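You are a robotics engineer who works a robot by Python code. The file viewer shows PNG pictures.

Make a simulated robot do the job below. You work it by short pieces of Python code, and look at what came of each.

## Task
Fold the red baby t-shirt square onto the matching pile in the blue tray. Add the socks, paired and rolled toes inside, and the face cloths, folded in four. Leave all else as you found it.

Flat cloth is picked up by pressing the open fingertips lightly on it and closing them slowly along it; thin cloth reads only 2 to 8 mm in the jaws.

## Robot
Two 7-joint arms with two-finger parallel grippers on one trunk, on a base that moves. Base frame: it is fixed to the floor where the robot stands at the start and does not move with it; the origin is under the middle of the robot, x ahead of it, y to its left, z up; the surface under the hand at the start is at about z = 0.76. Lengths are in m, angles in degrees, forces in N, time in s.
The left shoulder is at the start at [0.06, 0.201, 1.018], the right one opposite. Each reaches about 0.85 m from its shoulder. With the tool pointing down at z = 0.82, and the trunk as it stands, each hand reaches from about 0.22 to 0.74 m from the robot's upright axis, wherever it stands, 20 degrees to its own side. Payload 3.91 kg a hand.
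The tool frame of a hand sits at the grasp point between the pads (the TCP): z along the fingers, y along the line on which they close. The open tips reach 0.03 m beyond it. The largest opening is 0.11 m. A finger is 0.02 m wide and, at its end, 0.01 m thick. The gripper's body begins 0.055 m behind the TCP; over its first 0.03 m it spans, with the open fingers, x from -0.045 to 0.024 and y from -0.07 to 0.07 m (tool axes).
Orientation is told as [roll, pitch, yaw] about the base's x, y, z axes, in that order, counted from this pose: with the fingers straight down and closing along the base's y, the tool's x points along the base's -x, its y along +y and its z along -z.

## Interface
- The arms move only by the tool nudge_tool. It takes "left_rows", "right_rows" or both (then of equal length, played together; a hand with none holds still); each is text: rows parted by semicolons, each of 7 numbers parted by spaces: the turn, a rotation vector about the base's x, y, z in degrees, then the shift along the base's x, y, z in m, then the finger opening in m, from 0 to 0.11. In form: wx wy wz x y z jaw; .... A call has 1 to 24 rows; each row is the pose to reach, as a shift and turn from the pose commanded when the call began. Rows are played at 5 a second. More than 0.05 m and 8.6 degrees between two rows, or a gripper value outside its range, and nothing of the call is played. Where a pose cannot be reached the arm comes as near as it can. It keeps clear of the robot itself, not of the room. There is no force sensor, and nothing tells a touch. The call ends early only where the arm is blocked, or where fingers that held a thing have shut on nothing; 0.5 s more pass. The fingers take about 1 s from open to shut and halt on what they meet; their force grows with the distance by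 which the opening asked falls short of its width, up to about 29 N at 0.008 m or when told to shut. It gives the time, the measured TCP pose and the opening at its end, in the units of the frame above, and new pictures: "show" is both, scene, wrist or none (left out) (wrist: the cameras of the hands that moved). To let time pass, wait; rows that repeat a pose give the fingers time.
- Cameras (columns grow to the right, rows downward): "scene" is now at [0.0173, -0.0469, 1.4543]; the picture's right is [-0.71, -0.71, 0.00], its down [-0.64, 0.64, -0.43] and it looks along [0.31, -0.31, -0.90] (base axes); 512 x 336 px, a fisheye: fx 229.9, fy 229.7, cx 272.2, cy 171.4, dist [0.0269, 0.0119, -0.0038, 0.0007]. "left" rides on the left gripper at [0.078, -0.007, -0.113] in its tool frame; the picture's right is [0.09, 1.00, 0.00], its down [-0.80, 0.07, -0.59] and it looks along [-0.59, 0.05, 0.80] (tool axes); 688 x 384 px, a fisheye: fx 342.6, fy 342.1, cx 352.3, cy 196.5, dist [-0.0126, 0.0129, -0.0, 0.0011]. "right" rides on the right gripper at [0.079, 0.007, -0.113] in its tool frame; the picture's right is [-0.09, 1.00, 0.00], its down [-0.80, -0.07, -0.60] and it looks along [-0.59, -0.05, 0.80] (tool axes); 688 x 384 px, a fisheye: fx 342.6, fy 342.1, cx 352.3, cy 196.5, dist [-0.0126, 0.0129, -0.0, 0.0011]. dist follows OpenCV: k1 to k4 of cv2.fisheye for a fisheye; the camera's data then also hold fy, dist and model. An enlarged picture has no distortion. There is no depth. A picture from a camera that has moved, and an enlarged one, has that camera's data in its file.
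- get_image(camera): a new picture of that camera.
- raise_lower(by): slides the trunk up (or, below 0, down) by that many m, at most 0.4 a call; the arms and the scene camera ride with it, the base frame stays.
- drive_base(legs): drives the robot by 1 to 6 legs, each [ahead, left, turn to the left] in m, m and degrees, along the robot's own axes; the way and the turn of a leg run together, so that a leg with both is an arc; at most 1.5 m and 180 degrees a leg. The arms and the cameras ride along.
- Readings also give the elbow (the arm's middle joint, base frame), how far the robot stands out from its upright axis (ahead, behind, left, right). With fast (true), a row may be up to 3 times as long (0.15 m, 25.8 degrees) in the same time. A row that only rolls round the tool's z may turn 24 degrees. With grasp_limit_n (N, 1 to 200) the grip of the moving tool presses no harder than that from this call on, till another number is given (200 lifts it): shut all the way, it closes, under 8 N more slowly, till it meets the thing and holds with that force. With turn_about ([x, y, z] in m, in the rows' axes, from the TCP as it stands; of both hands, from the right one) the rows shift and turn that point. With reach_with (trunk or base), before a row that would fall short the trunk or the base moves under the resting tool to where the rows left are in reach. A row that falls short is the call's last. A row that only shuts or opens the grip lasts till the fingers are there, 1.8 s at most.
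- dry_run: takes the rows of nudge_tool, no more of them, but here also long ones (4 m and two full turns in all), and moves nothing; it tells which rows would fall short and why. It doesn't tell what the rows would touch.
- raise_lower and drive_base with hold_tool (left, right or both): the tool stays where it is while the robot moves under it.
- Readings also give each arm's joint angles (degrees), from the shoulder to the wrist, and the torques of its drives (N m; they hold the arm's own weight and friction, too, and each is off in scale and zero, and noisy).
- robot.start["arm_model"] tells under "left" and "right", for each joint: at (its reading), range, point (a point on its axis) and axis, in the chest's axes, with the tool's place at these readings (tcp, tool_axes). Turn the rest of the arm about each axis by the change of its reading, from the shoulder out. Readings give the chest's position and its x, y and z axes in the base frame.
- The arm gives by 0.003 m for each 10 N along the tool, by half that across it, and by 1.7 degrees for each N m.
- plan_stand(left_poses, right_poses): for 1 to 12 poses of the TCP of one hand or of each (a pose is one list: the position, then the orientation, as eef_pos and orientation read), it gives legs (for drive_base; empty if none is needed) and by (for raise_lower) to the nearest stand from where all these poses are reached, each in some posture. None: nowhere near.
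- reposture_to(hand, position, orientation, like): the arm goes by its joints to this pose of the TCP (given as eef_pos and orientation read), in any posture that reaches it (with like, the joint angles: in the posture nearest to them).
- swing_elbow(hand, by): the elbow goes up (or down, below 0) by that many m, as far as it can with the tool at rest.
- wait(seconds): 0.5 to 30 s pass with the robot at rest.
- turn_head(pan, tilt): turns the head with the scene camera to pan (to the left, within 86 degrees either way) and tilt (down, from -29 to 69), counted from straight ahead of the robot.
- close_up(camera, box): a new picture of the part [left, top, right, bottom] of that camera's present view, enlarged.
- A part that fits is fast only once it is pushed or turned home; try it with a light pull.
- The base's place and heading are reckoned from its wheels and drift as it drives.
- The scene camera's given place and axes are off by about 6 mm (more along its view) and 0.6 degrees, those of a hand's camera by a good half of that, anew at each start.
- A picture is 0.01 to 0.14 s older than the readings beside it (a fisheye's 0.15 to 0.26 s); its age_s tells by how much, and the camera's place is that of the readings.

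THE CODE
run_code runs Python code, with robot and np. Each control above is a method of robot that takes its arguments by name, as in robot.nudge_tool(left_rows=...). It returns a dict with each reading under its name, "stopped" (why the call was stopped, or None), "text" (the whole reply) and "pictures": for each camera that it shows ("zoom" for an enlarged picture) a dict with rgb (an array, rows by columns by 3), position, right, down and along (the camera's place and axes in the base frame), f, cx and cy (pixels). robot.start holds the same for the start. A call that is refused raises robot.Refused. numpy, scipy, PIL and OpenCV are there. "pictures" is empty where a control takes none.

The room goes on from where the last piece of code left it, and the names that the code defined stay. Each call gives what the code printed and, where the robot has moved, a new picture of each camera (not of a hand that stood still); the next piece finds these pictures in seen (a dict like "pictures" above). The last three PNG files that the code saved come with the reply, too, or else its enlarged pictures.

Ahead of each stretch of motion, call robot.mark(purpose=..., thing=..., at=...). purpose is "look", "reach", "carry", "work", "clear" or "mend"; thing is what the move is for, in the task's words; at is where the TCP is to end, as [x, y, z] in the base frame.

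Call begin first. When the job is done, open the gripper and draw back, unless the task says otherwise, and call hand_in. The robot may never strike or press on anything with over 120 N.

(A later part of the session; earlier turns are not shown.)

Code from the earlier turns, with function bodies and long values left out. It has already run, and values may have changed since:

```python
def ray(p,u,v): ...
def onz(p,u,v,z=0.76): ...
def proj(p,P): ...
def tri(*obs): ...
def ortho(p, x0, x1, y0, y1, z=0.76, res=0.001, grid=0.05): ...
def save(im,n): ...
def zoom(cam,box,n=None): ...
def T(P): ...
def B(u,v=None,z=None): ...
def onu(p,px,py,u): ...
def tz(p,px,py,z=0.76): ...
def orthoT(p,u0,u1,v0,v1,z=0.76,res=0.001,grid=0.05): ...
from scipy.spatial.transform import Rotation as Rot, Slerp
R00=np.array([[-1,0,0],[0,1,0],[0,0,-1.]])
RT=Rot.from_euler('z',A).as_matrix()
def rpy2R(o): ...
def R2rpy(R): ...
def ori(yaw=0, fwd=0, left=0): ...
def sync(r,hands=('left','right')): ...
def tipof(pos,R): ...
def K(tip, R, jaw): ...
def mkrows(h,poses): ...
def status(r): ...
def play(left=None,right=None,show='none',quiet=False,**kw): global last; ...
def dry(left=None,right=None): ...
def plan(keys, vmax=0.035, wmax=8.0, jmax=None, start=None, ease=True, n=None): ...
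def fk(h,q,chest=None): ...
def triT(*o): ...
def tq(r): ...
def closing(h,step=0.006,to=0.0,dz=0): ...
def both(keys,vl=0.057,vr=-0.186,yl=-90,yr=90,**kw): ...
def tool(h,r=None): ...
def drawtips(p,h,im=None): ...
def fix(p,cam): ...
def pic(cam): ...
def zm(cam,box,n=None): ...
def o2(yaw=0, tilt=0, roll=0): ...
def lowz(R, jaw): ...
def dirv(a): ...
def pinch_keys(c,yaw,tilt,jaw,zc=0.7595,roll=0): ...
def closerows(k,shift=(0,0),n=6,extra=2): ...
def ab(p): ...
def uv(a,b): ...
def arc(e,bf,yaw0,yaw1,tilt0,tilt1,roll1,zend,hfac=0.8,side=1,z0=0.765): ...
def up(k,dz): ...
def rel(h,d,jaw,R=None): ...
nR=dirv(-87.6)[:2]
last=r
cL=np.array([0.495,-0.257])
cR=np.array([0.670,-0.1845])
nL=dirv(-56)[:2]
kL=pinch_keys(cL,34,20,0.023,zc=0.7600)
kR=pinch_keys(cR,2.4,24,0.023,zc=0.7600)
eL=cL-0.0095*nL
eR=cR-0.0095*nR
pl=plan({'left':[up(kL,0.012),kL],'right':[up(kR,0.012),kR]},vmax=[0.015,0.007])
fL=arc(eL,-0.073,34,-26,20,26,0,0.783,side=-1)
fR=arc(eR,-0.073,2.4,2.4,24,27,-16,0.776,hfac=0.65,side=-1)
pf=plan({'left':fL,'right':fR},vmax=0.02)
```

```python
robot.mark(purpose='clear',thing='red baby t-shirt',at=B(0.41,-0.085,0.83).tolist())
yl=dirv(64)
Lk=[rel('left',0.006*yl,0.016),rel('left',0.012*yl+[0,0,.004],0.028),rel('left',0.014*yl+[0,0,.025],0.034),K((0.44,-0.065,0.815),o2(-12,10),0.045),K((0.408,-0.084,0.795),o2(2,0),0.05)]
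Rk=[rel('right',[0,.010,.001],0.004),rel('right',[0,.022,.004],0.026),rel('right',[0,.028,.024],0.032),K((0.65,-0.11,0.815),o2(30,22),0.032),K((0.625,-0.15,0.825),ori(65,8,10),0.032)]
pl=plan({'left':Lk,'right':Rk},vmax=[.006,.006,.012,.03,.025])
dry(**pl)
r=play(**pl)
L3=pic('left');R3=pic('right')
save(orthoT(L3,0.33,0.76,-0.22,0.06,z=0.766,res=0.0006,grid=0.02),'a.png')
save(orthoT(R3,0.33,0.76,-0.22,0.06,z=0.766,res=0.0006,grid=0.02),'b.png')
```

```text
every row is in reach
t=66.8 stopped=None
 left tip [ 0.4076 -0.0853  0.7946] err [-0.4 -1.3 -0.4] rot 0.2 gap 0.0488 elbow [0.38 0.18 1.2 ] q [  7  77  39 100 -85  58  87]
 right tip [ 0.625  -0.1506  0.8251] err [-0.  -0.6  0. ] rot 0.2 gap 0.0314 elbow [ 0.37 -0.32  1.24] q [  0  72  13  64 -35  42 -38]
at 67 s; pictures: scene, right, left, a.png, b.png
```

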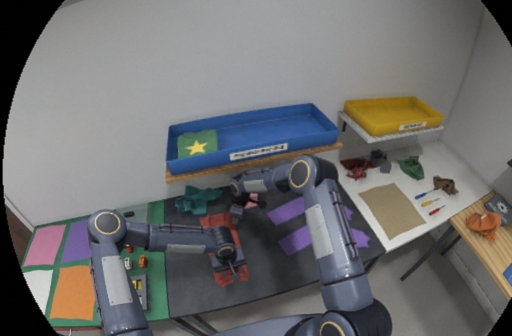

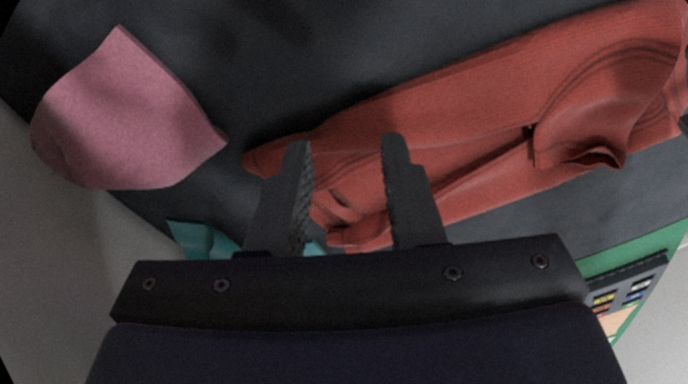

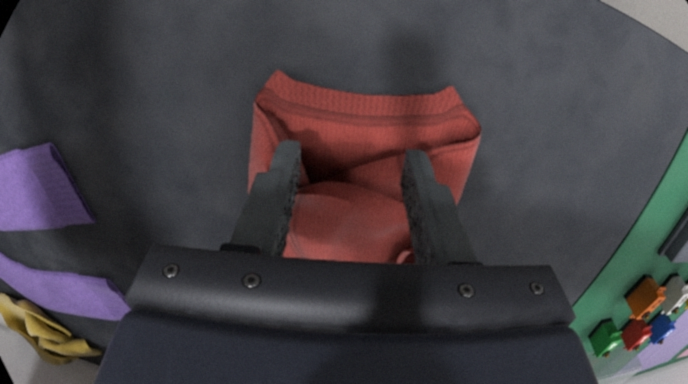

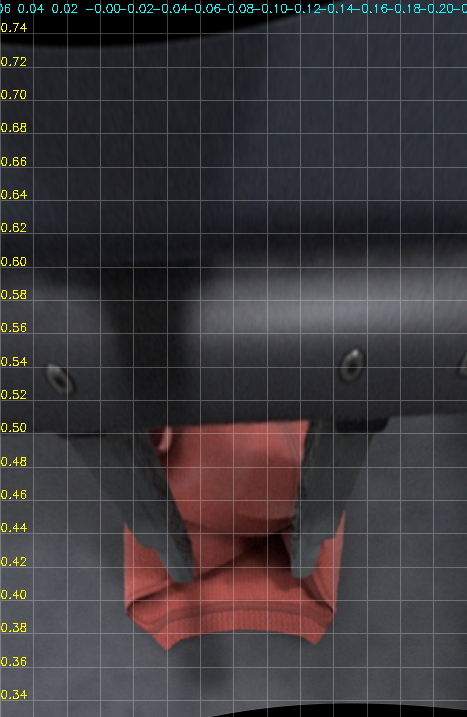

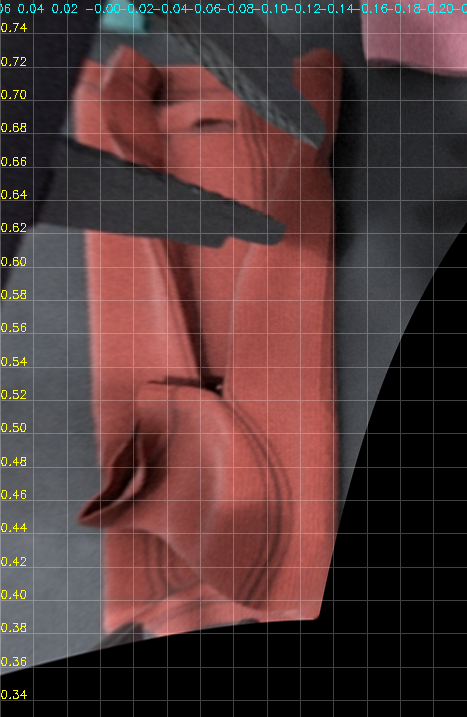

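```python
robot.mark(purpose='work',thing='red baby t-shirt: slide it out from under the shelf',at=B(0.333,-0.078,0.79).tolist())
R_=o2(2,0)
pl=plan({'left':[K((0.405,-0.084,0.772),R_,0.05),K((0.405,-0.084,0.7600),R_,0.05)]},vmax=[0.015,0.007])['left']
pl+=plan({'left':[K((0.334,-0.080,0.7600),o2(1,0),0.05)]},start={'left':pl[-1]},vmax=0.011)['left']
pl+=[pl[-1]]
pl+=plan({'left':[K((0.334,-0.080,0.785),o2(1,0),0.05),K((0.40,-0.03,0.83),ori(-30,0,-4),0.04),K((0.56,0.0,0.825),ori(-90,0,-10),0.03)]},start={'left':pl[-1]},vmax=[0.015,0.03,0.035])['left']
dry(left=pl)
r=play(left=pl)
L3=pic('left');R3=pic('right')
save(orthoT(L3,0.28,0.70,-0.22,0.06,z=0.766,res=0.0006,grid=0.02),'a.png')
save(orthoT(R3,0.28,0.70,-0.22,0.06,z=0.766,res=0.0006,grid=0.02),'b.png')
zz=zm('scene',[175,205,275,305],'c.png')
```

```text
every row is in reach
t=73.5 stopped=None
 left tip [ 0.5595 -0.0005  0.8241] err [-0.5 -0.5 -0.9] rot 0.2 gap 0.0318 elbow [0.36 0.26 1.16] q [ 23  78  51  75 -74  64 -45]
 right tip [ 0.6251 -0.1501  0.8249] err [ 0.1 -0.1 -0.2] rot 0.2 gap 0.0314 elbow [ 0.37 -0.32  1.24] q [  0  72  13  64 -35  42 -38]
at 73 s; pictures: scene, left, a.png, b.png, c.png
```

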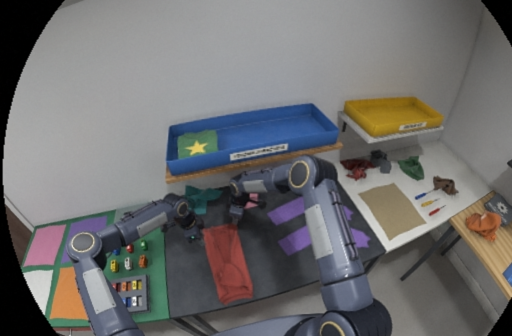

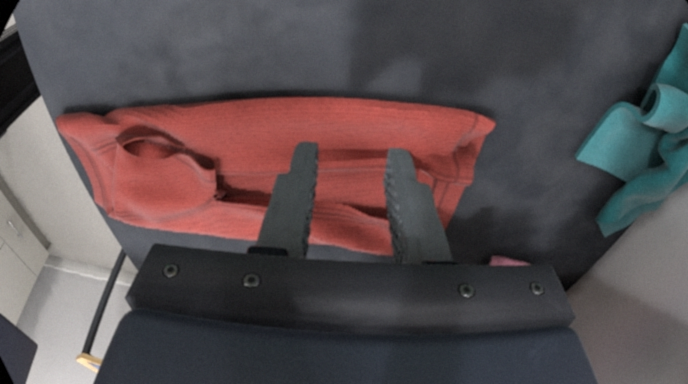

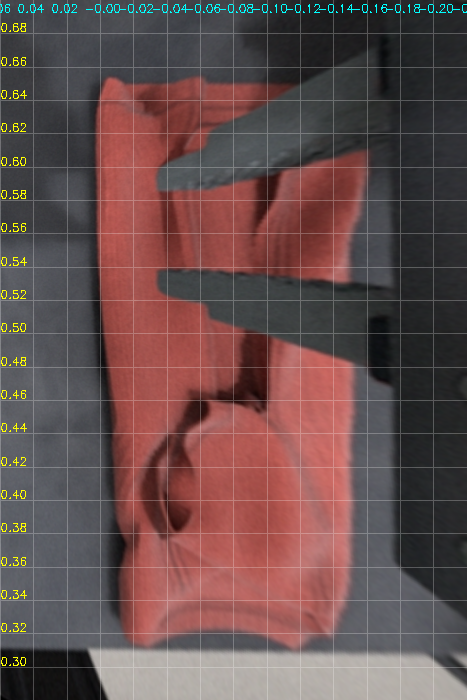

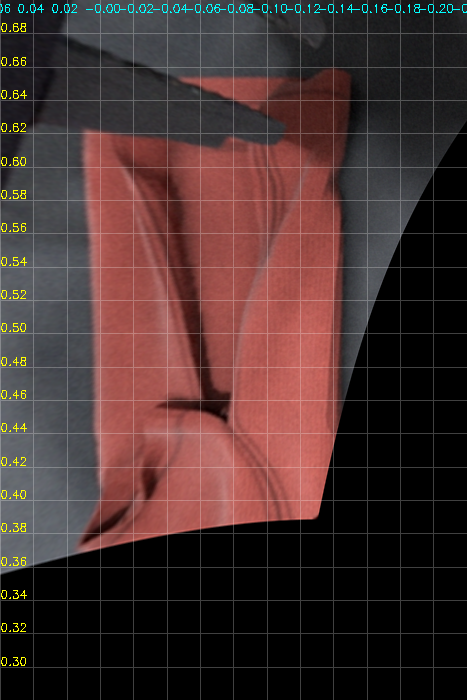

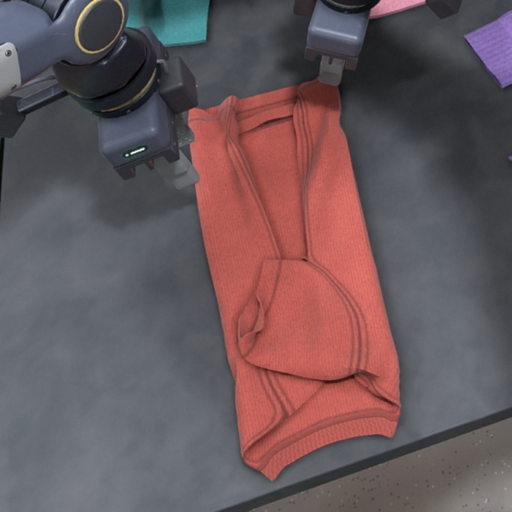

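```python
SH=dict(u=0.628,z0=1.088,z1=1.172,v0=-0.59,v1=0.065)
def shelfdist(P):
    P=T(P);du=np.maximum(SH['u']-P[...,0],0);dv=np.maximum(np.maximum(SH['v0']-P[...,1],P[...,1]-SH['v1']),0);dz=np.maximum(np.maximum(SH['z0']-P[...,2],P[...,2]-SH['z1']),0)
    return np.sqrt(du**2+dv**2+dz**2)
def clear(h):
    pts,tcp,R=fk(h,last[h+'_joint angles']);t=np.linspace(0,1,30)[:,None]
    return round(float(shelfdist(pts[3]+(pts[5]-pts[3])*t).min()),3)
print('scene',tz(zz,186,111,.768),tz(zz,338,80,.768),tz(zz,265,94,.764),tz(zz,273,482,.763),tz(zz,393,437,.763),'edge',tz(zz,400,450))
robot.mark(purpose='reach',thing='red baby t-shirt: hem corners',at=B(0.638,-0.008,0.79).tolist())
pl=plan({'left':[K((0.635,-0.006,0.79),ori(-90,8,-12),0.028)],'right':[K((0.637,-0.136,0.79),ori(90,8,12),0.028)]},vmax=0.025)
dry(**pl)
r=play(**pl); print(clear('left'),clear('right'))
L3=pic('left');R3=pic('right')
save(orthoT(L3,0.56,0.70,-0.10,0.04,z=0.766,res=0.0003,grid=0.02),'a.png')
save(orthoT(R3,0.56,0.70,-0.18,-0.04,z=0.766,res=0.0003,grid=0.02),'b.png')
```

```text
scene [0.6578 0.0037 0.768 ] [ 0.6469 -0.1519  0.768 ] [ 0.6562 -0.076   0.764 ] [ 0.3034 -0.0315  0.763 ] [ 0.3048 -0.1269  0.763 ] edge [ 0.2951 -0.13    0.76  ]
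every row is in reach
t=75.0 stopped=None
 left tip [ 0.6349 -0.0072  0.7891] err [-0.1 -1.2 -0.9] rot 0.1 gap 0.0288 elbow [0.37 0.23 1.12] q [ 20  86  51  60 -77  57 -53]
 right tip [ 0.6372 -0.1366  0.7896] err [ 0.2 -0.6 -0.4] rot 0.2 gap 0.0284 elbow [ 0.38 -0.33  1.19] q [  3  79  18  57 -40  43 -63]
0.075 0.069
at 75 s; pictures: scene, right, left, a.png, b.png
```

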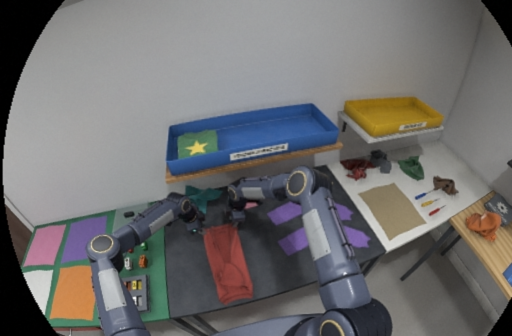

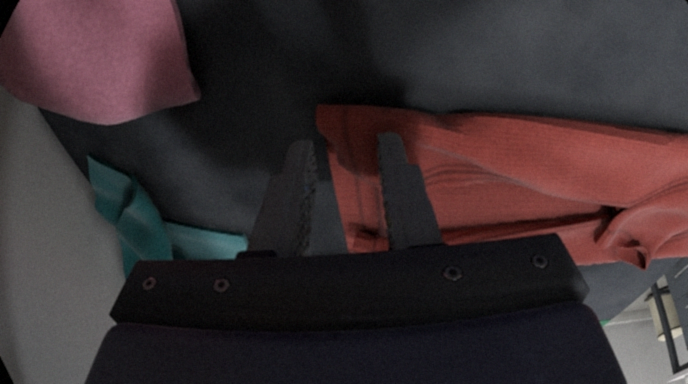

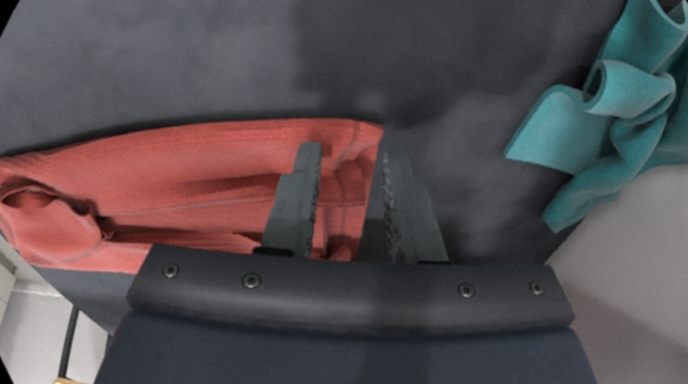

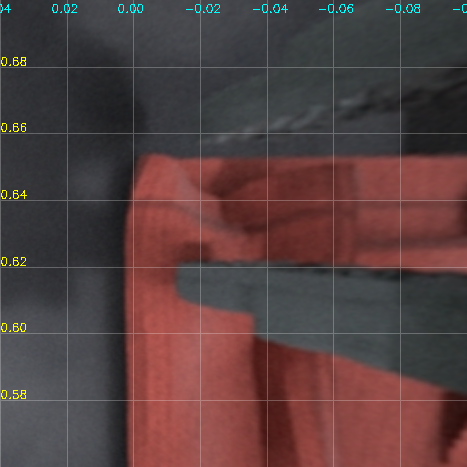

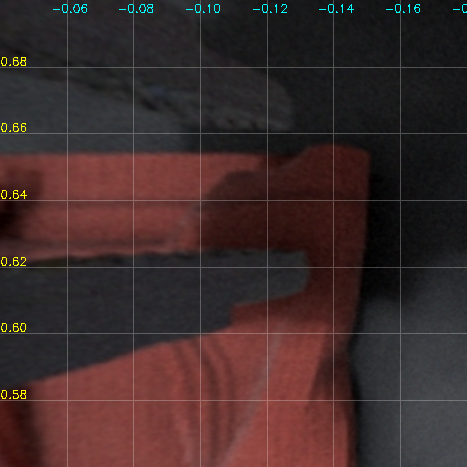

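```python
def pk(c,R,jaw,zc): return K((c[0],c[1],zc+lowz(R,jaw)),R,jaw)
kL=pk((0.639,-0.012),ori(-90,0,-10),0.028,0.7608);kR=pk((0.641,-0.136),ori(90,0,10),0.028,0.7608)
pl=plan({'left':[up(kL,0.012),kL],'right':[up(kR,0.012),kR]},vmax=[0.012,0.007],wmax=4)
r=play(left=pl['left']+[kL]+closerows(kL,(-0.011,0)),right=pl['right']+[kR]+closerows(kR,(-0.011,0)))
print(clear('left'),clear('right'))
zl=zoom('left',[270,70,450,250],'a.png');zr=zoom('right',[250,70,430,250],'b.png')
```

```text
t=77.9 stopped=None
 left tip [ 0.6288 -0.0134  0.7648] err [ 0.8 -1.4  2.2] rot 0.1 gap 0.0032 elbow [0.38 0.19 1.1 ] q [ 14  92  50  47 -72  65 -60]
 right tip [ 0.6311 -0.1359  0.7657] err [ 1.  -0.   3.1] rot 0.3 gap 0.0040 elbow [ 0.39 -0.3   1.16] q [  2  86  20  45 -37  55 -68]
0.084 0.074
at 78 s; pictures: scene, right, left, a.png, b.png
```

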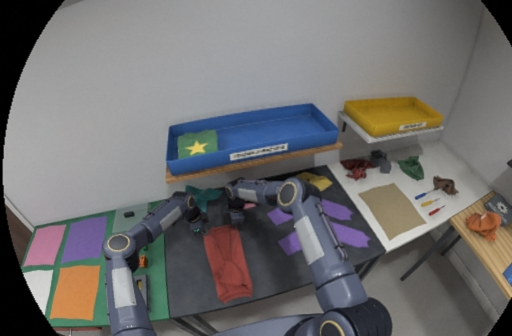

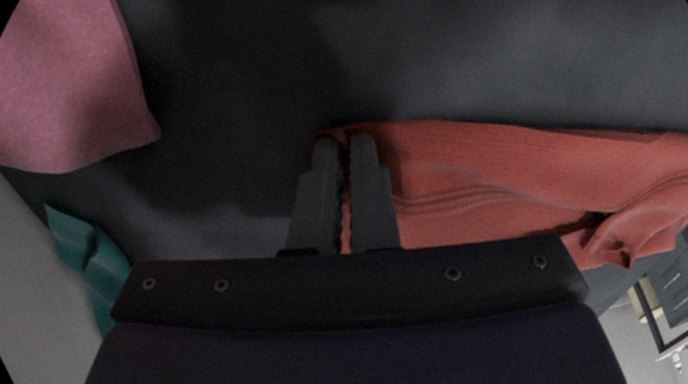

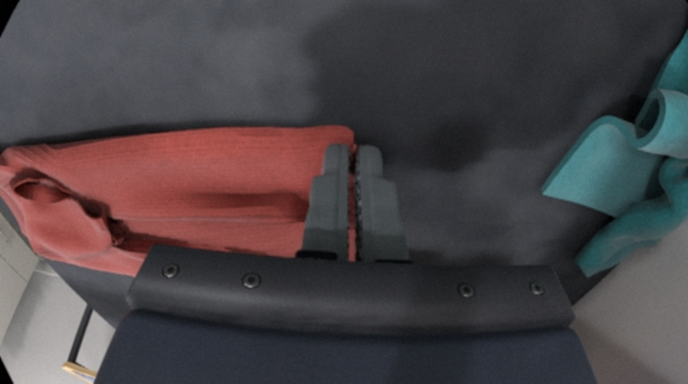

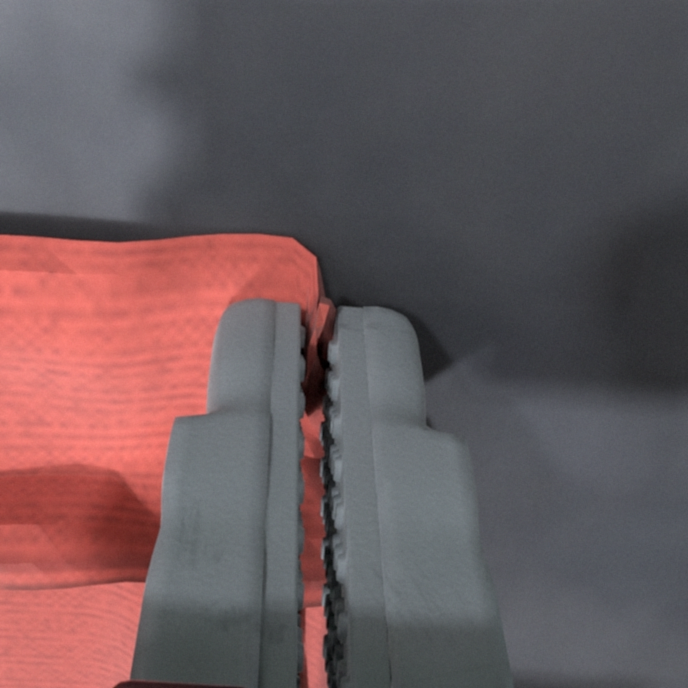

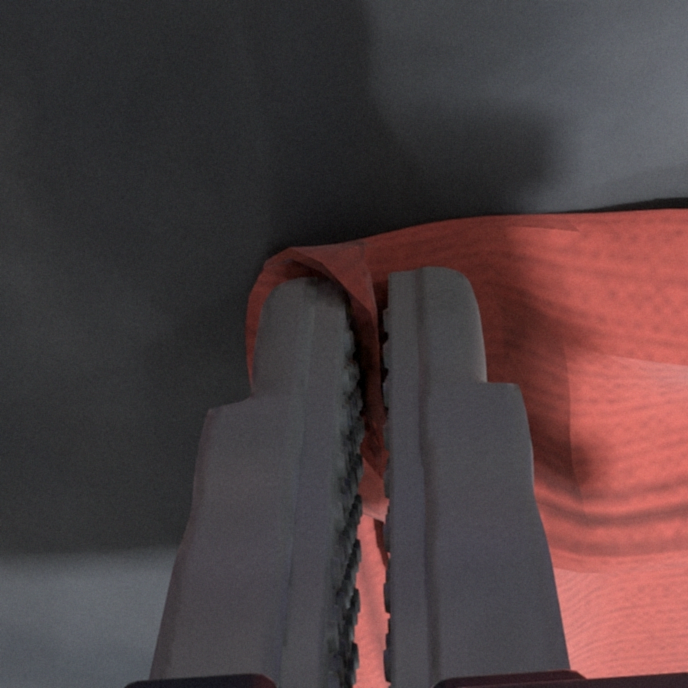

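```python
keys=[(0.612,0.80,5),(0.565,0.85,10),(0.495,0.882,14),(0.425,0.85,18),(0.375,0.808,20),(0.354,0.788,22)]
def hk(v0,yaw,sp): return [K((u,v0-0.004*(0.628-u)/0.27,z),ori(yaw,f,sp),0) for u,z,f in keys]
pf=plan({'left':hk(-0.012,-90,-12),'right':hk(-0.136,90,12)},vmax=0.022)
robot.mark(purpose='work',thing='red baby t-shirt: fold it in half',at=pf['left'][-1][0].tolist())
dry(**pf)
r=play(left=pf['left'][:9],right=pf['right'][:9])
zz=zm('scene',[175,205,275,305],'c.png')
```

```text
every row is in reach
t=80.2 stopped=None
 left tip [ 0.5015 -0.0147  0.8817] err [-0.7 -0.9  0.3] rot 0.3 gap 0.0032 elbow [0.33 0.29 1.23] q [ 26  64  50 104 -88  50 -19]
 right tip [ 0.5023 -0.138   0.8819] err [ 0.2 -0.2  0.4] rot 0.2 gap 0.0024 elbow [ 0.31 -0.33  1.35] q [ -6  51   8 103 -49  21 -37]
at 80 s; pictures: scene, right, left, c.png
```

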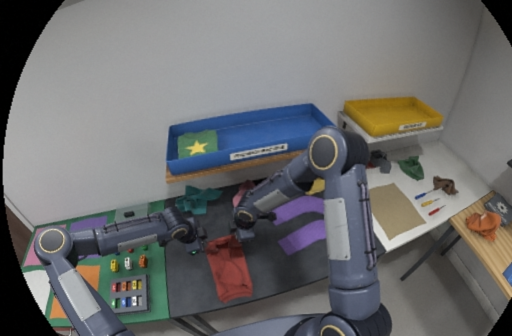

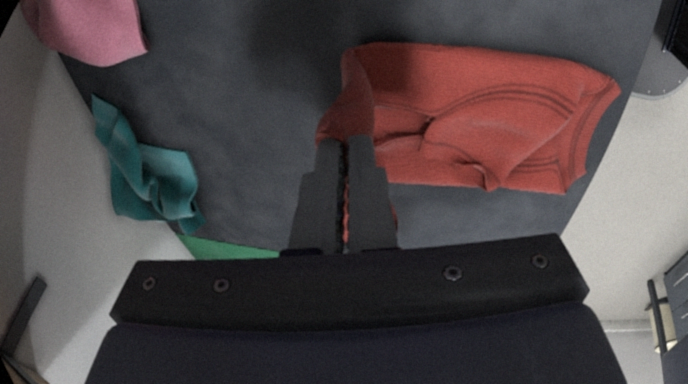

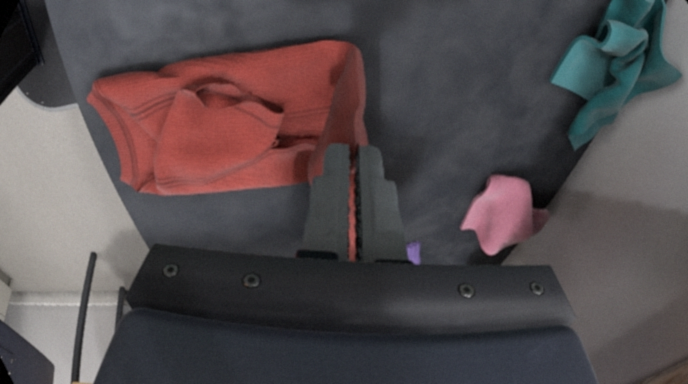

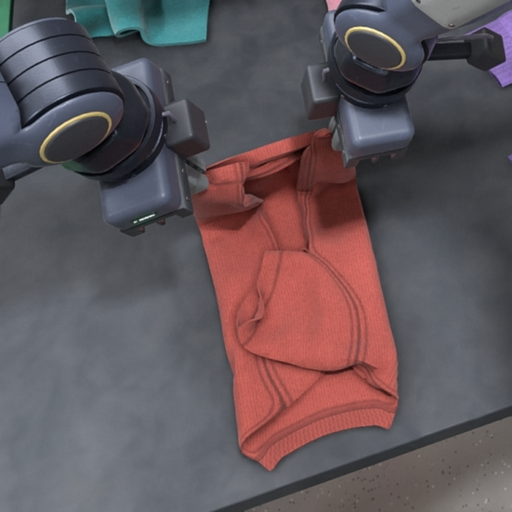

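```python
print(tz(zz,269,471,.763),tz(zz,389,429,.763))
keys=[(0.43,0.853,18),(0.383,0.81,20),(0.360,0.788,22)]
pf=plan({'left':hk(-0.012,-90,-12),'right':hk(-0.136,90,12)},vmax=0.02)
r=play(**pf)
zz=zm('scene',[185,225,275,315],'c.png')
zl=zm('left',[200,30,560,280],'a.png');zr=zm('right',[150,30,510,280],'b.png')
```

```text
[ 0.3113 -0.0297  0.763 ] [ 0.3109 -0.1253  0.763 ]
t=83.0 stopped=None
 left tip [ 0.3592 -0.0162  0.7875] err [-0.7 -0.3 -0.5] rot 0.2 gap 0.0032 elbow [0.34 0.3  1.14] q [  32   79   37  131 -143   60   27]
 right tip [ 0.3598 -0.1398  0.788 ] err [-0.2  0.2  0. ] rot 0.2 gap 0.0024 elbow [ 0.26 -0.06  1.29] q [-52  79 -37 130 -24 -40 -27]
at 83 s; pictures: scene, right, left, c.png, a.png, b.png
```

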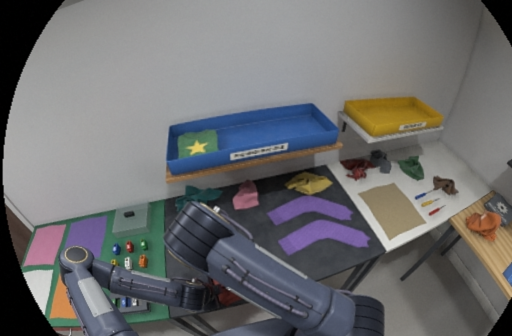

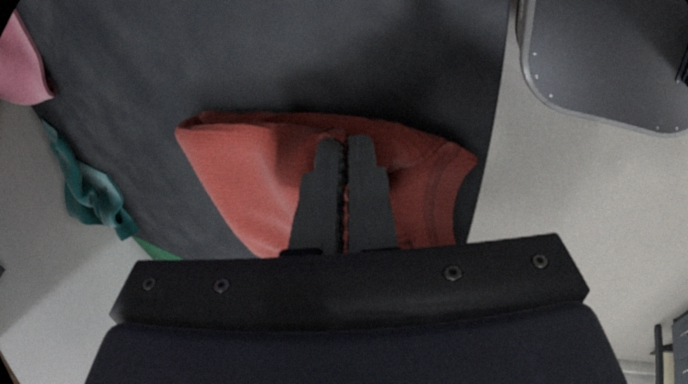

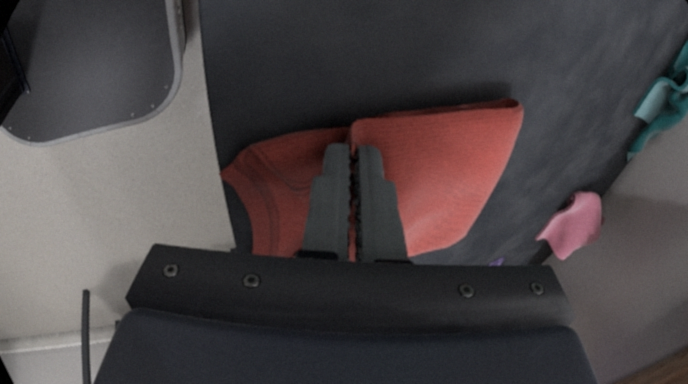

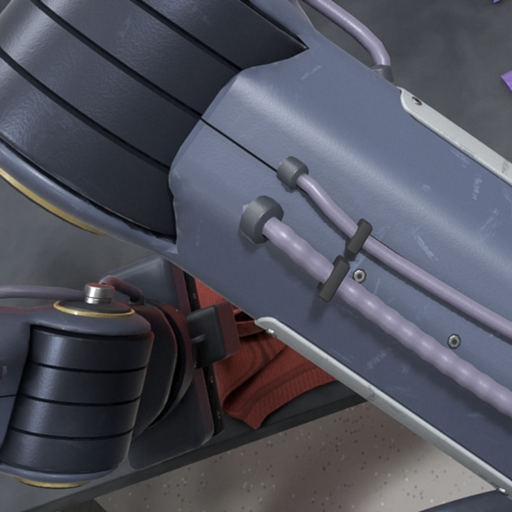

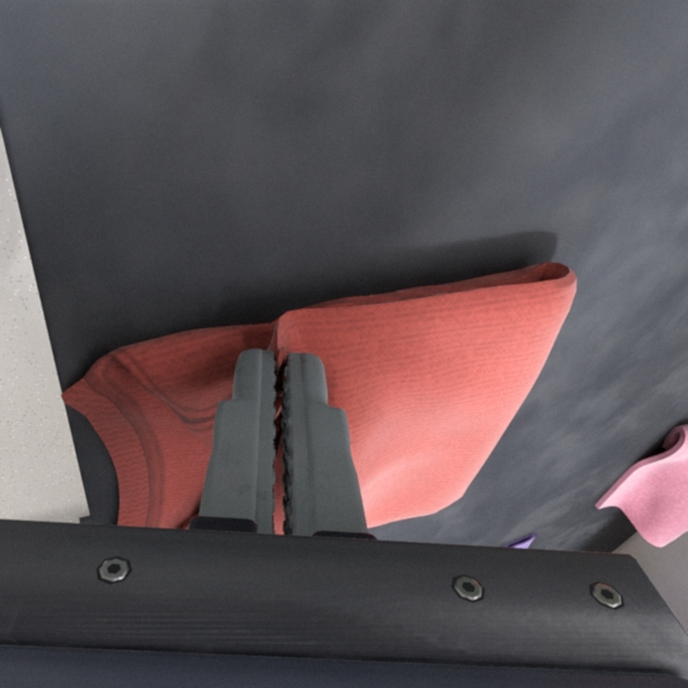

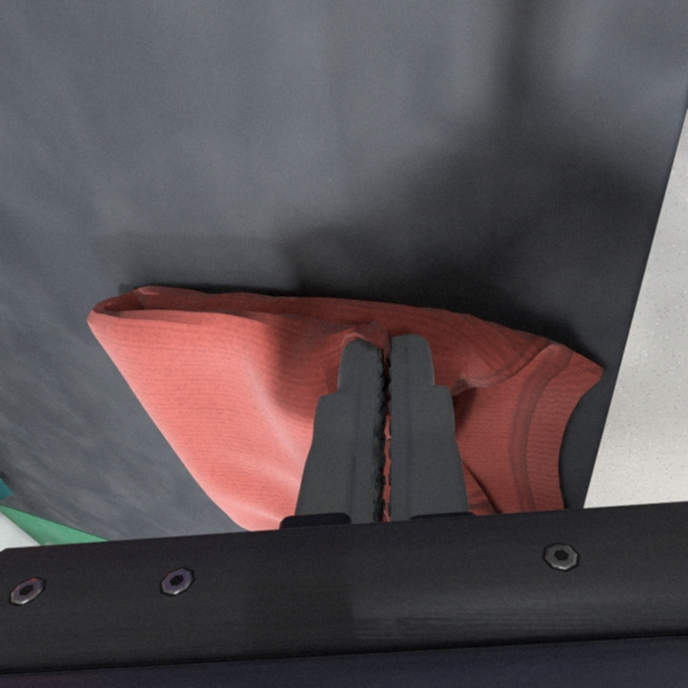

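```python
print('L fold',tz(zl,576,282,.772),tz(zl,463,495,.772),'collar',tz(zl,62,397,.764),'side',tz(zl,200,328,.765),tz(zl,430,283,.765))
print('R fold',tz(zr,88,318,.772),tz(zr,215,500,.772),'collar',tz(zr,603,370,.764),'side',tz(zr,440,310,.765),tz(zr,230,291,.765))
```

```text
L fold [ 0.4866 -0.0051  0.772 ] [ 0.5041 -0.1541  0.772 ] collar [ 0.2975 -0.0317  0.764 ] side [ 0.3411 -0.0106  0.765 ] [ 0.4233 -0.0034  0.765 ]
R fold [ 0.5091 -0.1243  0.772 ] [0.5049 0.013  0.772 ] collar [ 0.299  -0.1294  0.764 ] side [ 0.3502 -0.1453  0.765 ] [ 0.4315 -0.1426  0.765 ]
at 83 s; pictures: none, as the robot has not moved
```

```python
print(triT((zl,576,282),(zr,215,500)),triT((zl,576,282),(zr,248,528)))
print(triT((zl,463,495),(zr,88,318)))
for z in (.77,.78,.79): print(z,tz(zl,576,282,z),tz(zl,520,400,z),tz(zl,463,495,z),'|',tz(zr,88,318,z),tz(zr,150,410,z),tz(zr,215,500,z))
```

```text
(array([ 0.4882, -0.0047,  0.7766]), [0.0048, 0.0048]) (array([0.4676, 0.0054, 0.786 ]), [0.0011, 0.0011])
(array([ 0.4895, -0.1354,  0.7823]), [0.0013, 0.0013])
0.77 [ 0.4896 -0.0067  0.77  ] [ 0.5023 -0.0748  0.77  ] [ 0.5074 -0.1582  0.77  ] | [ 0.5124 -0.1224  0.77  ] [ 0.5124 -0.0639  0.77  ] [0.5081 0.0172 0.77  ]
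0.78 [0.4746 0.0013 0.78  ] [ 0.4862 -0.0612  0.78  ] [ 0.4909 -0.1379  0.78  ] | [ 0.4958 -0.1321  0.78  ] [ 0.4958 -0.0782  0.78  ] [ 0.4919 -0.0035  0.78  ]
0.79 [0.4596 0.0093 0.79  ] [ 0.4702 -0.0477  0.79  ] [ 0.4745 -0.1176  0.79  ] | [ 0.4792 -0.1418  0.79  ] [ 0.4792 -0.0925  0.79  ] [ 0.4756 -0.0243  0.79  ]
at 83 s; pictures: none, as the robot has not moved
```

```python
robot.mark(purpose='clear',thing='red baby t-shirt',at=B(0.45,-0.015,0.85).tolist())
def hk2(u0,v0,yaw,sp):
    return [K((u0,v0,0.783),ori(yaw,22,sp),0),K((u0-0.008,v0,0.7865),ori(yaw,22,sp),0.018),K((u0-0.014,v0,0.790),ori(yaw,22,sp),0.028),K((u0-0.026,v0,0.822),ori(yaw,20,sp),0.034),K((0.39,v0,0.84),ori(yaw,10,sp),0.045),K((0.46,v0,0.825),ori(yaw,0,sp),0.05)]
pl=plan({'left':hk2(0.355,-0.016,-90,-12),'right':hk2(0.344,-0.140,90,12)},vmax=[0.008,0.005,0.004,0.014,0.03,0.03])
dry(**pl)
r=play(**pl)
zl=zm('left',[120,30,480,280],'a.png');zr=zm('right',[220,30,580,280],'b.png')
zz=zm('scene',[185,225,275,315],'c.png')
```

```text
every row is in reach
t=86.7 stopped=None
 left tip [ 0.4595 -0.0173  0.8249] err [-0.5 -1.2 -0.1] rot 0.3 gap 0.0492 elbow [0.34 0.29 1.19] q [ 27  72  48 100 -79  54 -27]
 right tip [ 0.4599 -0.1414  0.8254] err [ 0.1 -1.4  0.4] rot 0.3 gap 0.0494 elbow [ 0.35 -0.37  1.29] q [  5  60  18  99 -48  33 -42]
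at 87 s; pictures: scene, right, left, a.png, b.png, c.png
```

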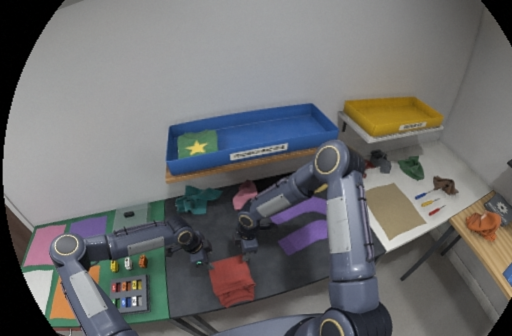

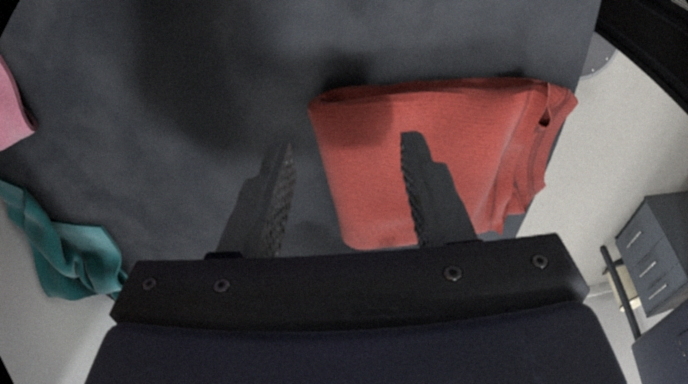

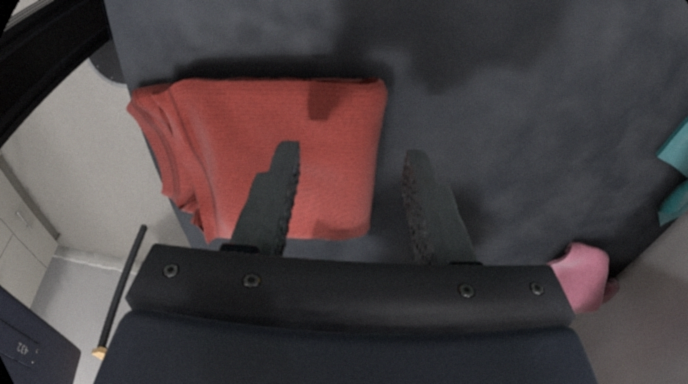

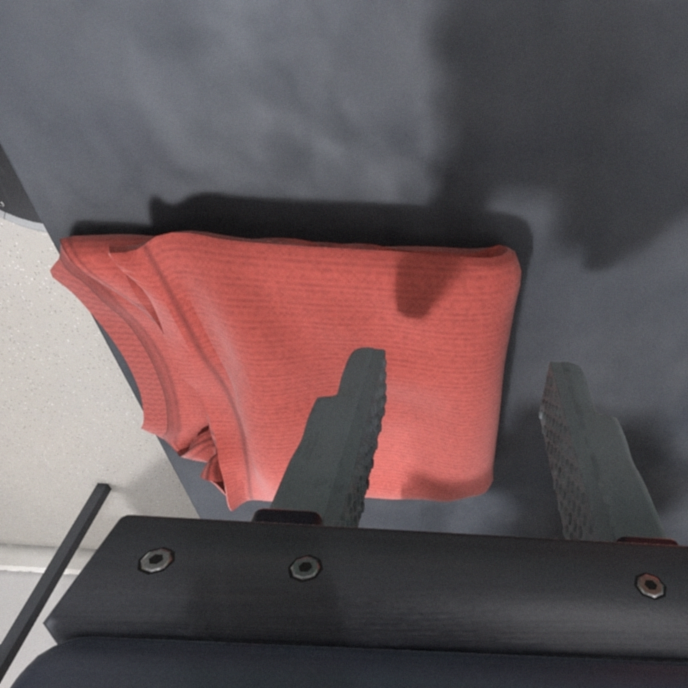

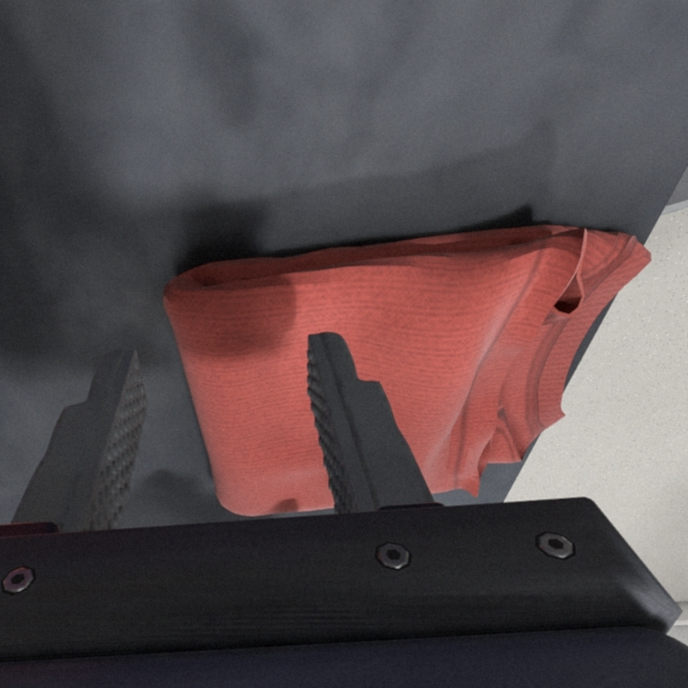

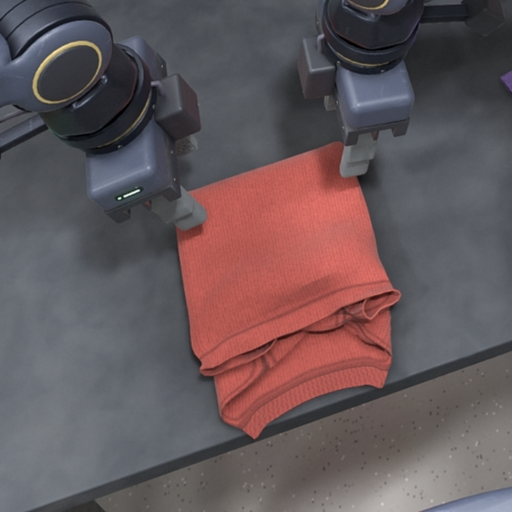

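```python
print('Lc',triT((zl,519,262),(zr,222,510)),'Rc',triT((zl,490,490),(zr,165,295)))
print('collar',triT((zl,51,272),(zr,565,415)),triT((zl,142,428),(zr,651,257)))
print('hem corners',triT((zl,232,510),(zr,586,230)))
for z in (.77,.775,.78): print(z,tz(zl,519,270,z),tz(zl,503,380,z),tz(zl,492,485,z),'|',tz(zr,165,297,z),tz(zr,192,400,z),tz(zr,218,500,z))
print('sides',tz(zl,470,247,.765),tz(zl,200,233,.765),tz(zr,215,262,.765),tz(zr,540,227,.765))
print('scene collar',tz(zz,255,439,.763),tz(zz,381,389,.763),'edge',tz(zz,450,359))
save(orthoT(zz,0.27,0.53,-0.2,0.06,z=0.775,res=0.0005,grid=0.02),'a.png')
zp=zm('scene',[160,110,240,190],'b.png')
save(orthoT(zp,0.62,0.90,-0.2,0.08,z=1.147,res=0.0005,grid=0.02),'c.png')
```

```text
Lc (array([0.4752, 0.0015, 0.7827]), [0.0002, 0.0002]) Rc (array([ 0.4827, -0.139 ,  0.7776]), [0.0006, 0.0006])
collar (array([ 0.2908, -0.0353,  0.7608]), [0.002, 0.002]) (array([ 0.2935, -0.1277,  0.7623]), [0.0018, 0.0018])
hem corners (array([ 0.3426, -0.1578,  0.7902]), [0.0011, 0.0011])
0.77 [ 0.4778 -0.009   0.77  ] [ 0.4798 -0.0643  0.77  ] [ 0.4853 -0.1449  0.77  ] | [ 0.4838 -0.1332  0.77  ] [ 0.4814 -0.0754  0.77  ] [0.4781 0.0098 0.77  ]
0.775 [ 0.477 -0.006  0.775] [ 0.479  -0.0598  0.775 ] [ 0.4843 -0.138   0.775 ] | [ 0.4828 -0.1365  0.775 ] [ 0.4806 -0.0803  0.775 ] [0.4773 0.0025 0.775 ]
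0.78 [ 0.4763 -0.0031  0.78  ] [ 0.4782 -0.0552  0.78  ] [ 0.4834 -0.1312  0.78  ] | [ 0.4819 -0.1398  0.78  ] [ 0.4797 -0.0852  0.78  ] [ 0.4766 -0.0048  0.78  ]
sides [ 0.459  -0.0045  0.765 ] [ 0.3604 -0.009   0.765 ] [ 0.4627 -0.1435  0.765 ] [ 0.3415 -0.1457  0.765 ]
scene collar [ 0.2919 -0.0339  0.763 ] [ 0.2947 -0.1275  0.763 ] edge [ 0.2989 -0.1821  0.76  ]
at 87 s; pictures: a.png, b.png, c.png
```

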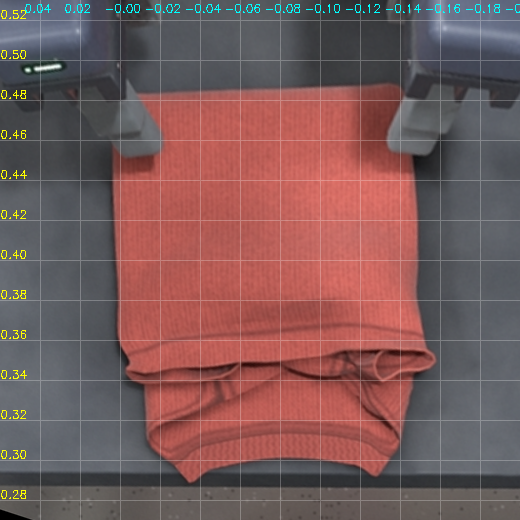

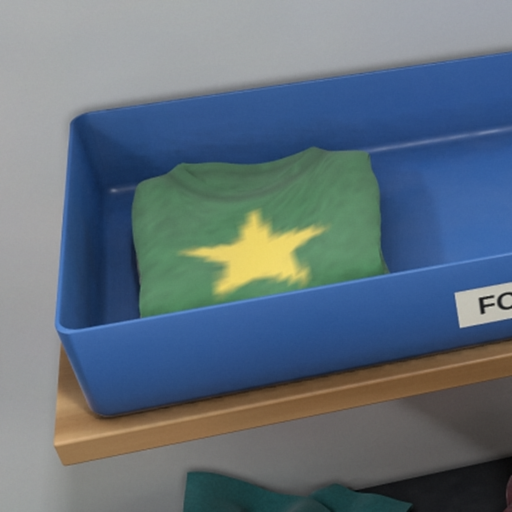

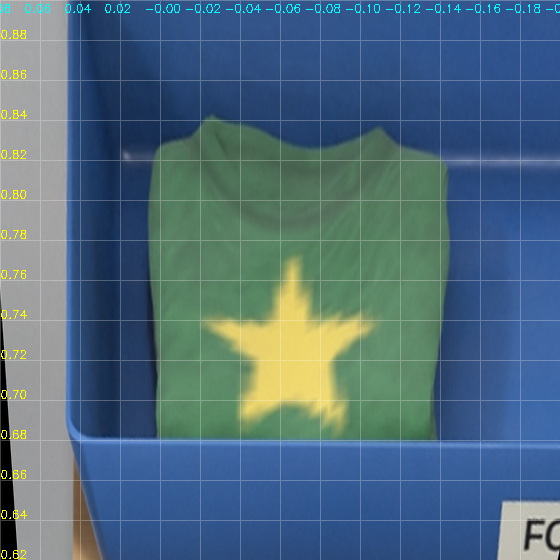

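```python
robot.mark(purpose='reach',thing='red baby t-shirt: fold edge',at=B(0.462,-0.017,0.79).tolist())
kL=pk((0.4625,-0.017),ori(-90,-5,-11),0.04,0.7595);kR=pk((0.468,-0.128),ori(90,-5,11),0.04,0.7595)
pl=plan({'left':[up(kL,0.022),kL],'right':[up(kR,0.022),kR]},vmax=[0.02,0.008],wmax=4)
dry(**pl)
r=play(left=pl['left']+[kL]+closerows(kL,(-0.014,0),n=8),right=pl['right']+[kR]+closerows(kR,(-0.014,0),n=8))
zl=zoom('left',[200,50,450,250],'a.png');zr=zoom('right',[250,50,500,250],'b.png')
zz=zm('scene',[185,225,275,315],'c.png')
```

```text
every row is in reach
t=90.2 stopped=None
 left tip [ 0.45   -0.019   0.7676] err [ 1.5 -1.9  3.9] rot 0.3 gap 0.0080 elbow [0.35 0.28 1.15] q [ 26  80  44  93 -79  54 -31]
 right tip [ 0.4563 -0.128   0.7671] err [ 2.2 -0.2  3.4] rot 0.4 gap 0.0084 elbow [ 0.37 -0.35  1.23] q [  5  71  17  91 -48  34 -44]
at 90 s; pictures: scene, right, left, a.png, b.png, c.png
```

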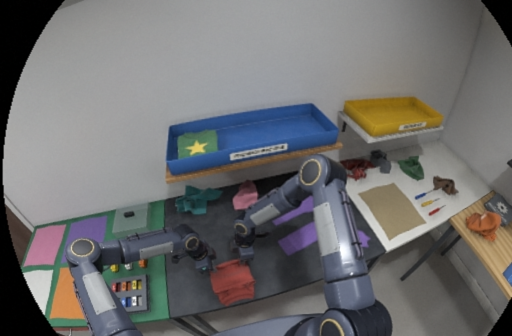

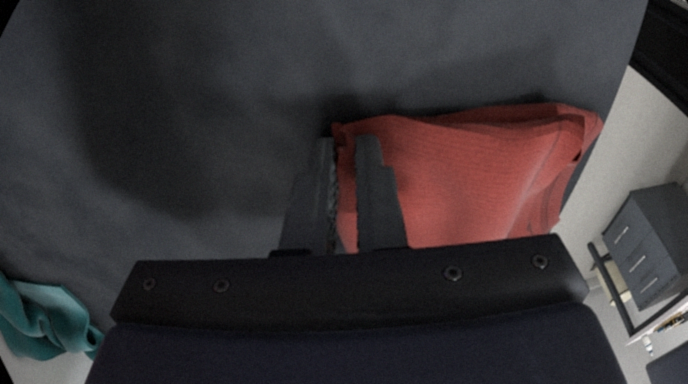

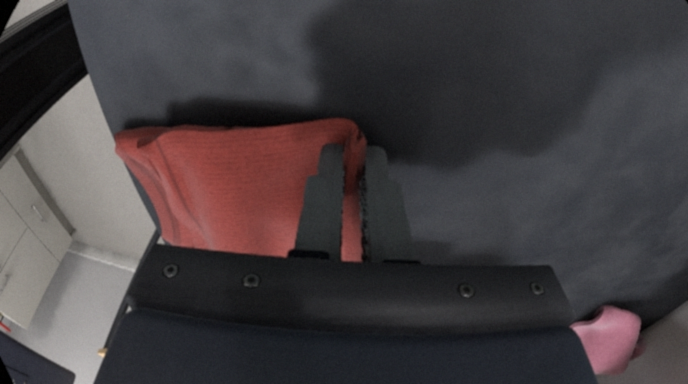

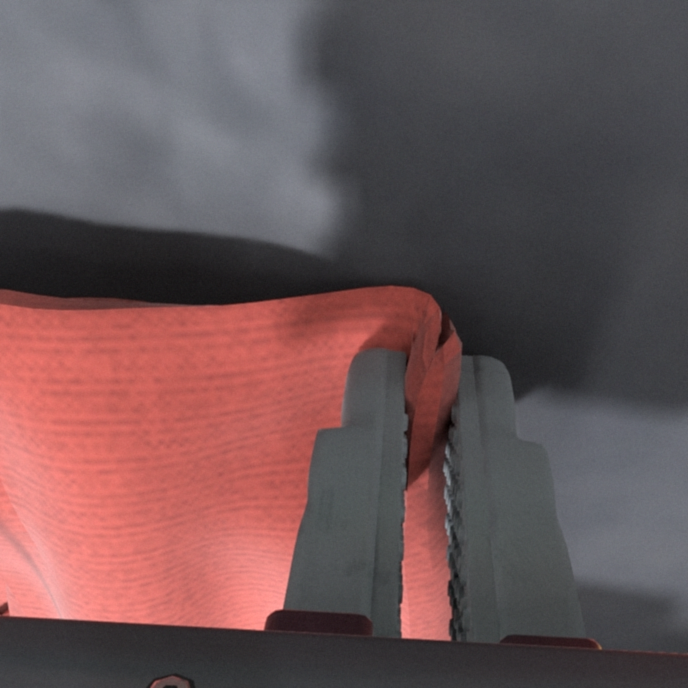

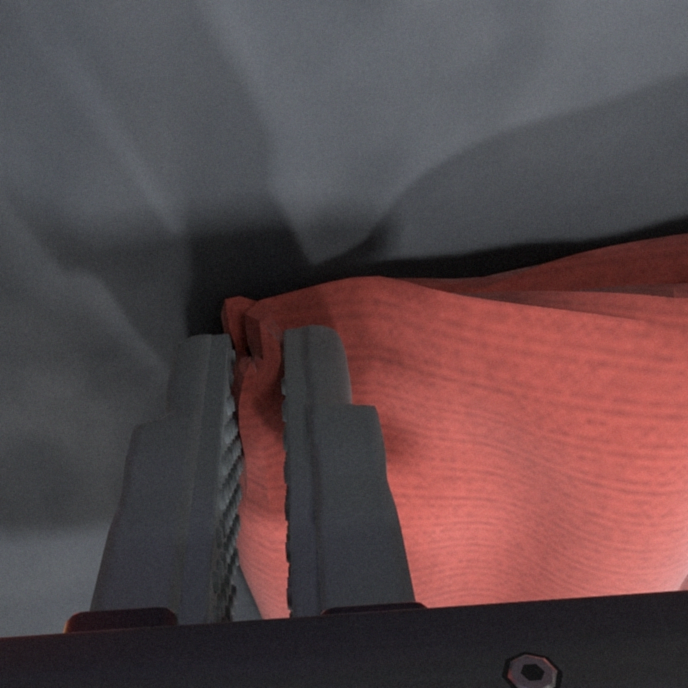

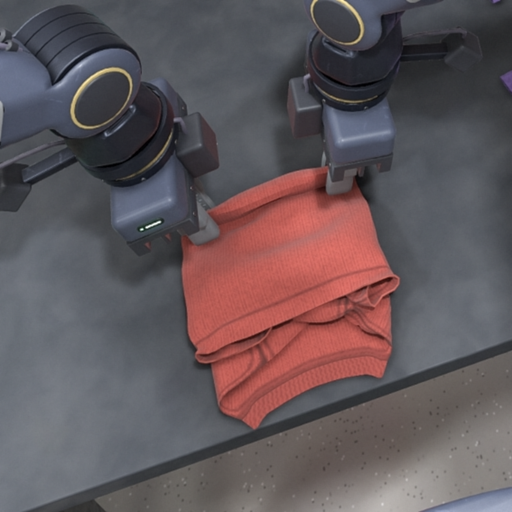

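```python
def carry(keys,vc=-0.068,half=0.0555,sp=11,**kw):
    def o(yaw,f,s): # splay about the closing axis, then tilt forward
        return RT@Rot.from_euler('y',-f,degrees=True).as_matrix()@Rot.from_euler('x',s,degrees=True).as_matrix()@Rot.from_euler('z',yaw,degrees=True).as_matrix()@R00
    return plan({'left':[K((u,vc+half,z),o(-90,f,-sp),j) for u,z,f,j in keys],'right':[K((u,vc-half,z),o(90,f,sp),j) for u,z,f,j in keys]},**kw)
k1=[(0.44,0.81,0,0),(0.41,0.93,8,0),(0.47,1.10,28,0),(0.53,1.27,48,0),(0.60,1.355,60,0),(0.72,1.36,66,0)]
k2=[(0.82,1.335,68,0),(0.82,1.30,66,0),(0.77,1.24,56,0),(0.72,1.195,45,0),(0.692,1.168,36,0)]
pl=carry(k1+k2); dry(**pl)
pl=carry(k1,vmax=[0.018,0.025,0.035,0.035,0.03,0.03]); print(len(pl['left']))
robot.mark(purpose='carry',thing='red baby t-shirt',at=B(0.675,-0.012,1.19).tolist())
r=play(**pl)
zz=zm('scene',[140,60,290,210],'c.png')
```

```text
every row is in reach
27
t=96.9 stopped=None
 left tip [ 0.7191 -0.0133  1.3597] err [-0.9 -0.9 -0.3] rot 0.3 gap 0.0068 elbow [0.29 0.23 1.35] q [  9  45  68  62 -93  53 -48]
 right tip [ 0.7199 -0.1247  1.3603] err [-0.1 -1.3  0.2] rot 0.3 gap 0.0072 elbow [ 0.24 -0.34  1.41] q [-14  36  22  60 -61  37 -50]
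at 97 s; pictures: scene, right, left, c.png
```

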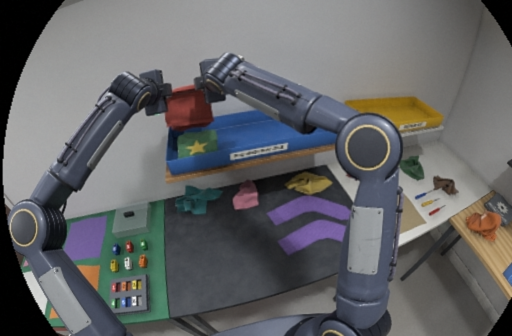

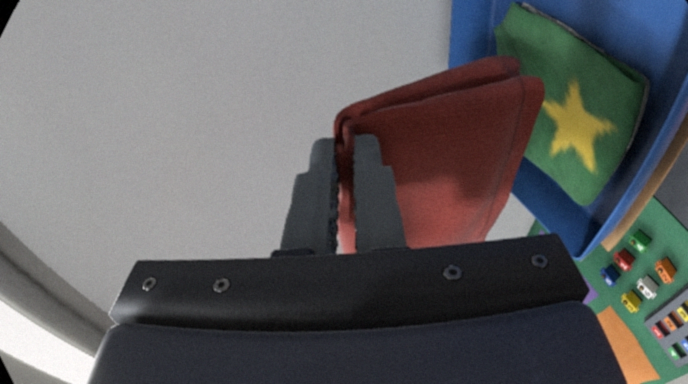

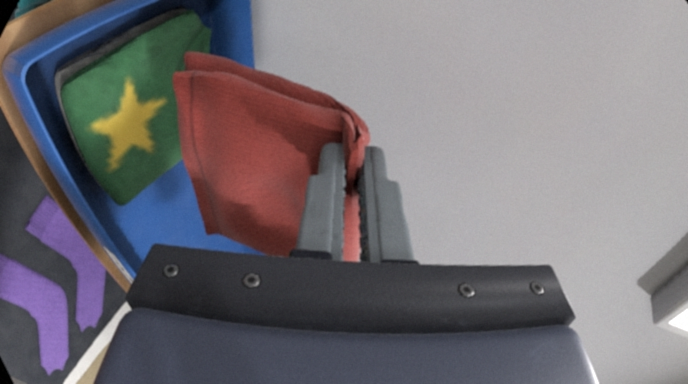

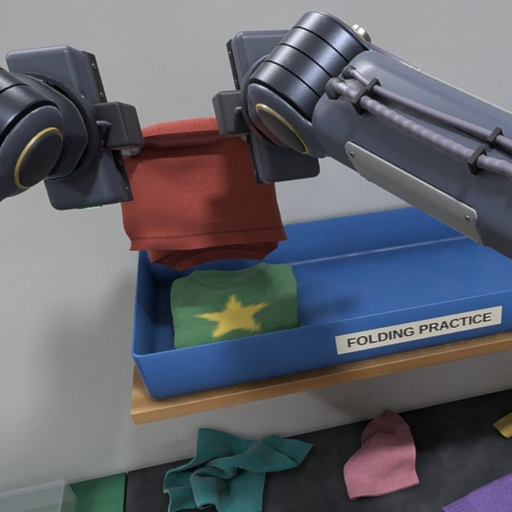

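```python
zl=zm('left',[0,0,250,250],'a.png');zr=zm('right',[440,0,688,270],'b.png')
```

```text
at 99 s; pictures: a.png, b.png
```

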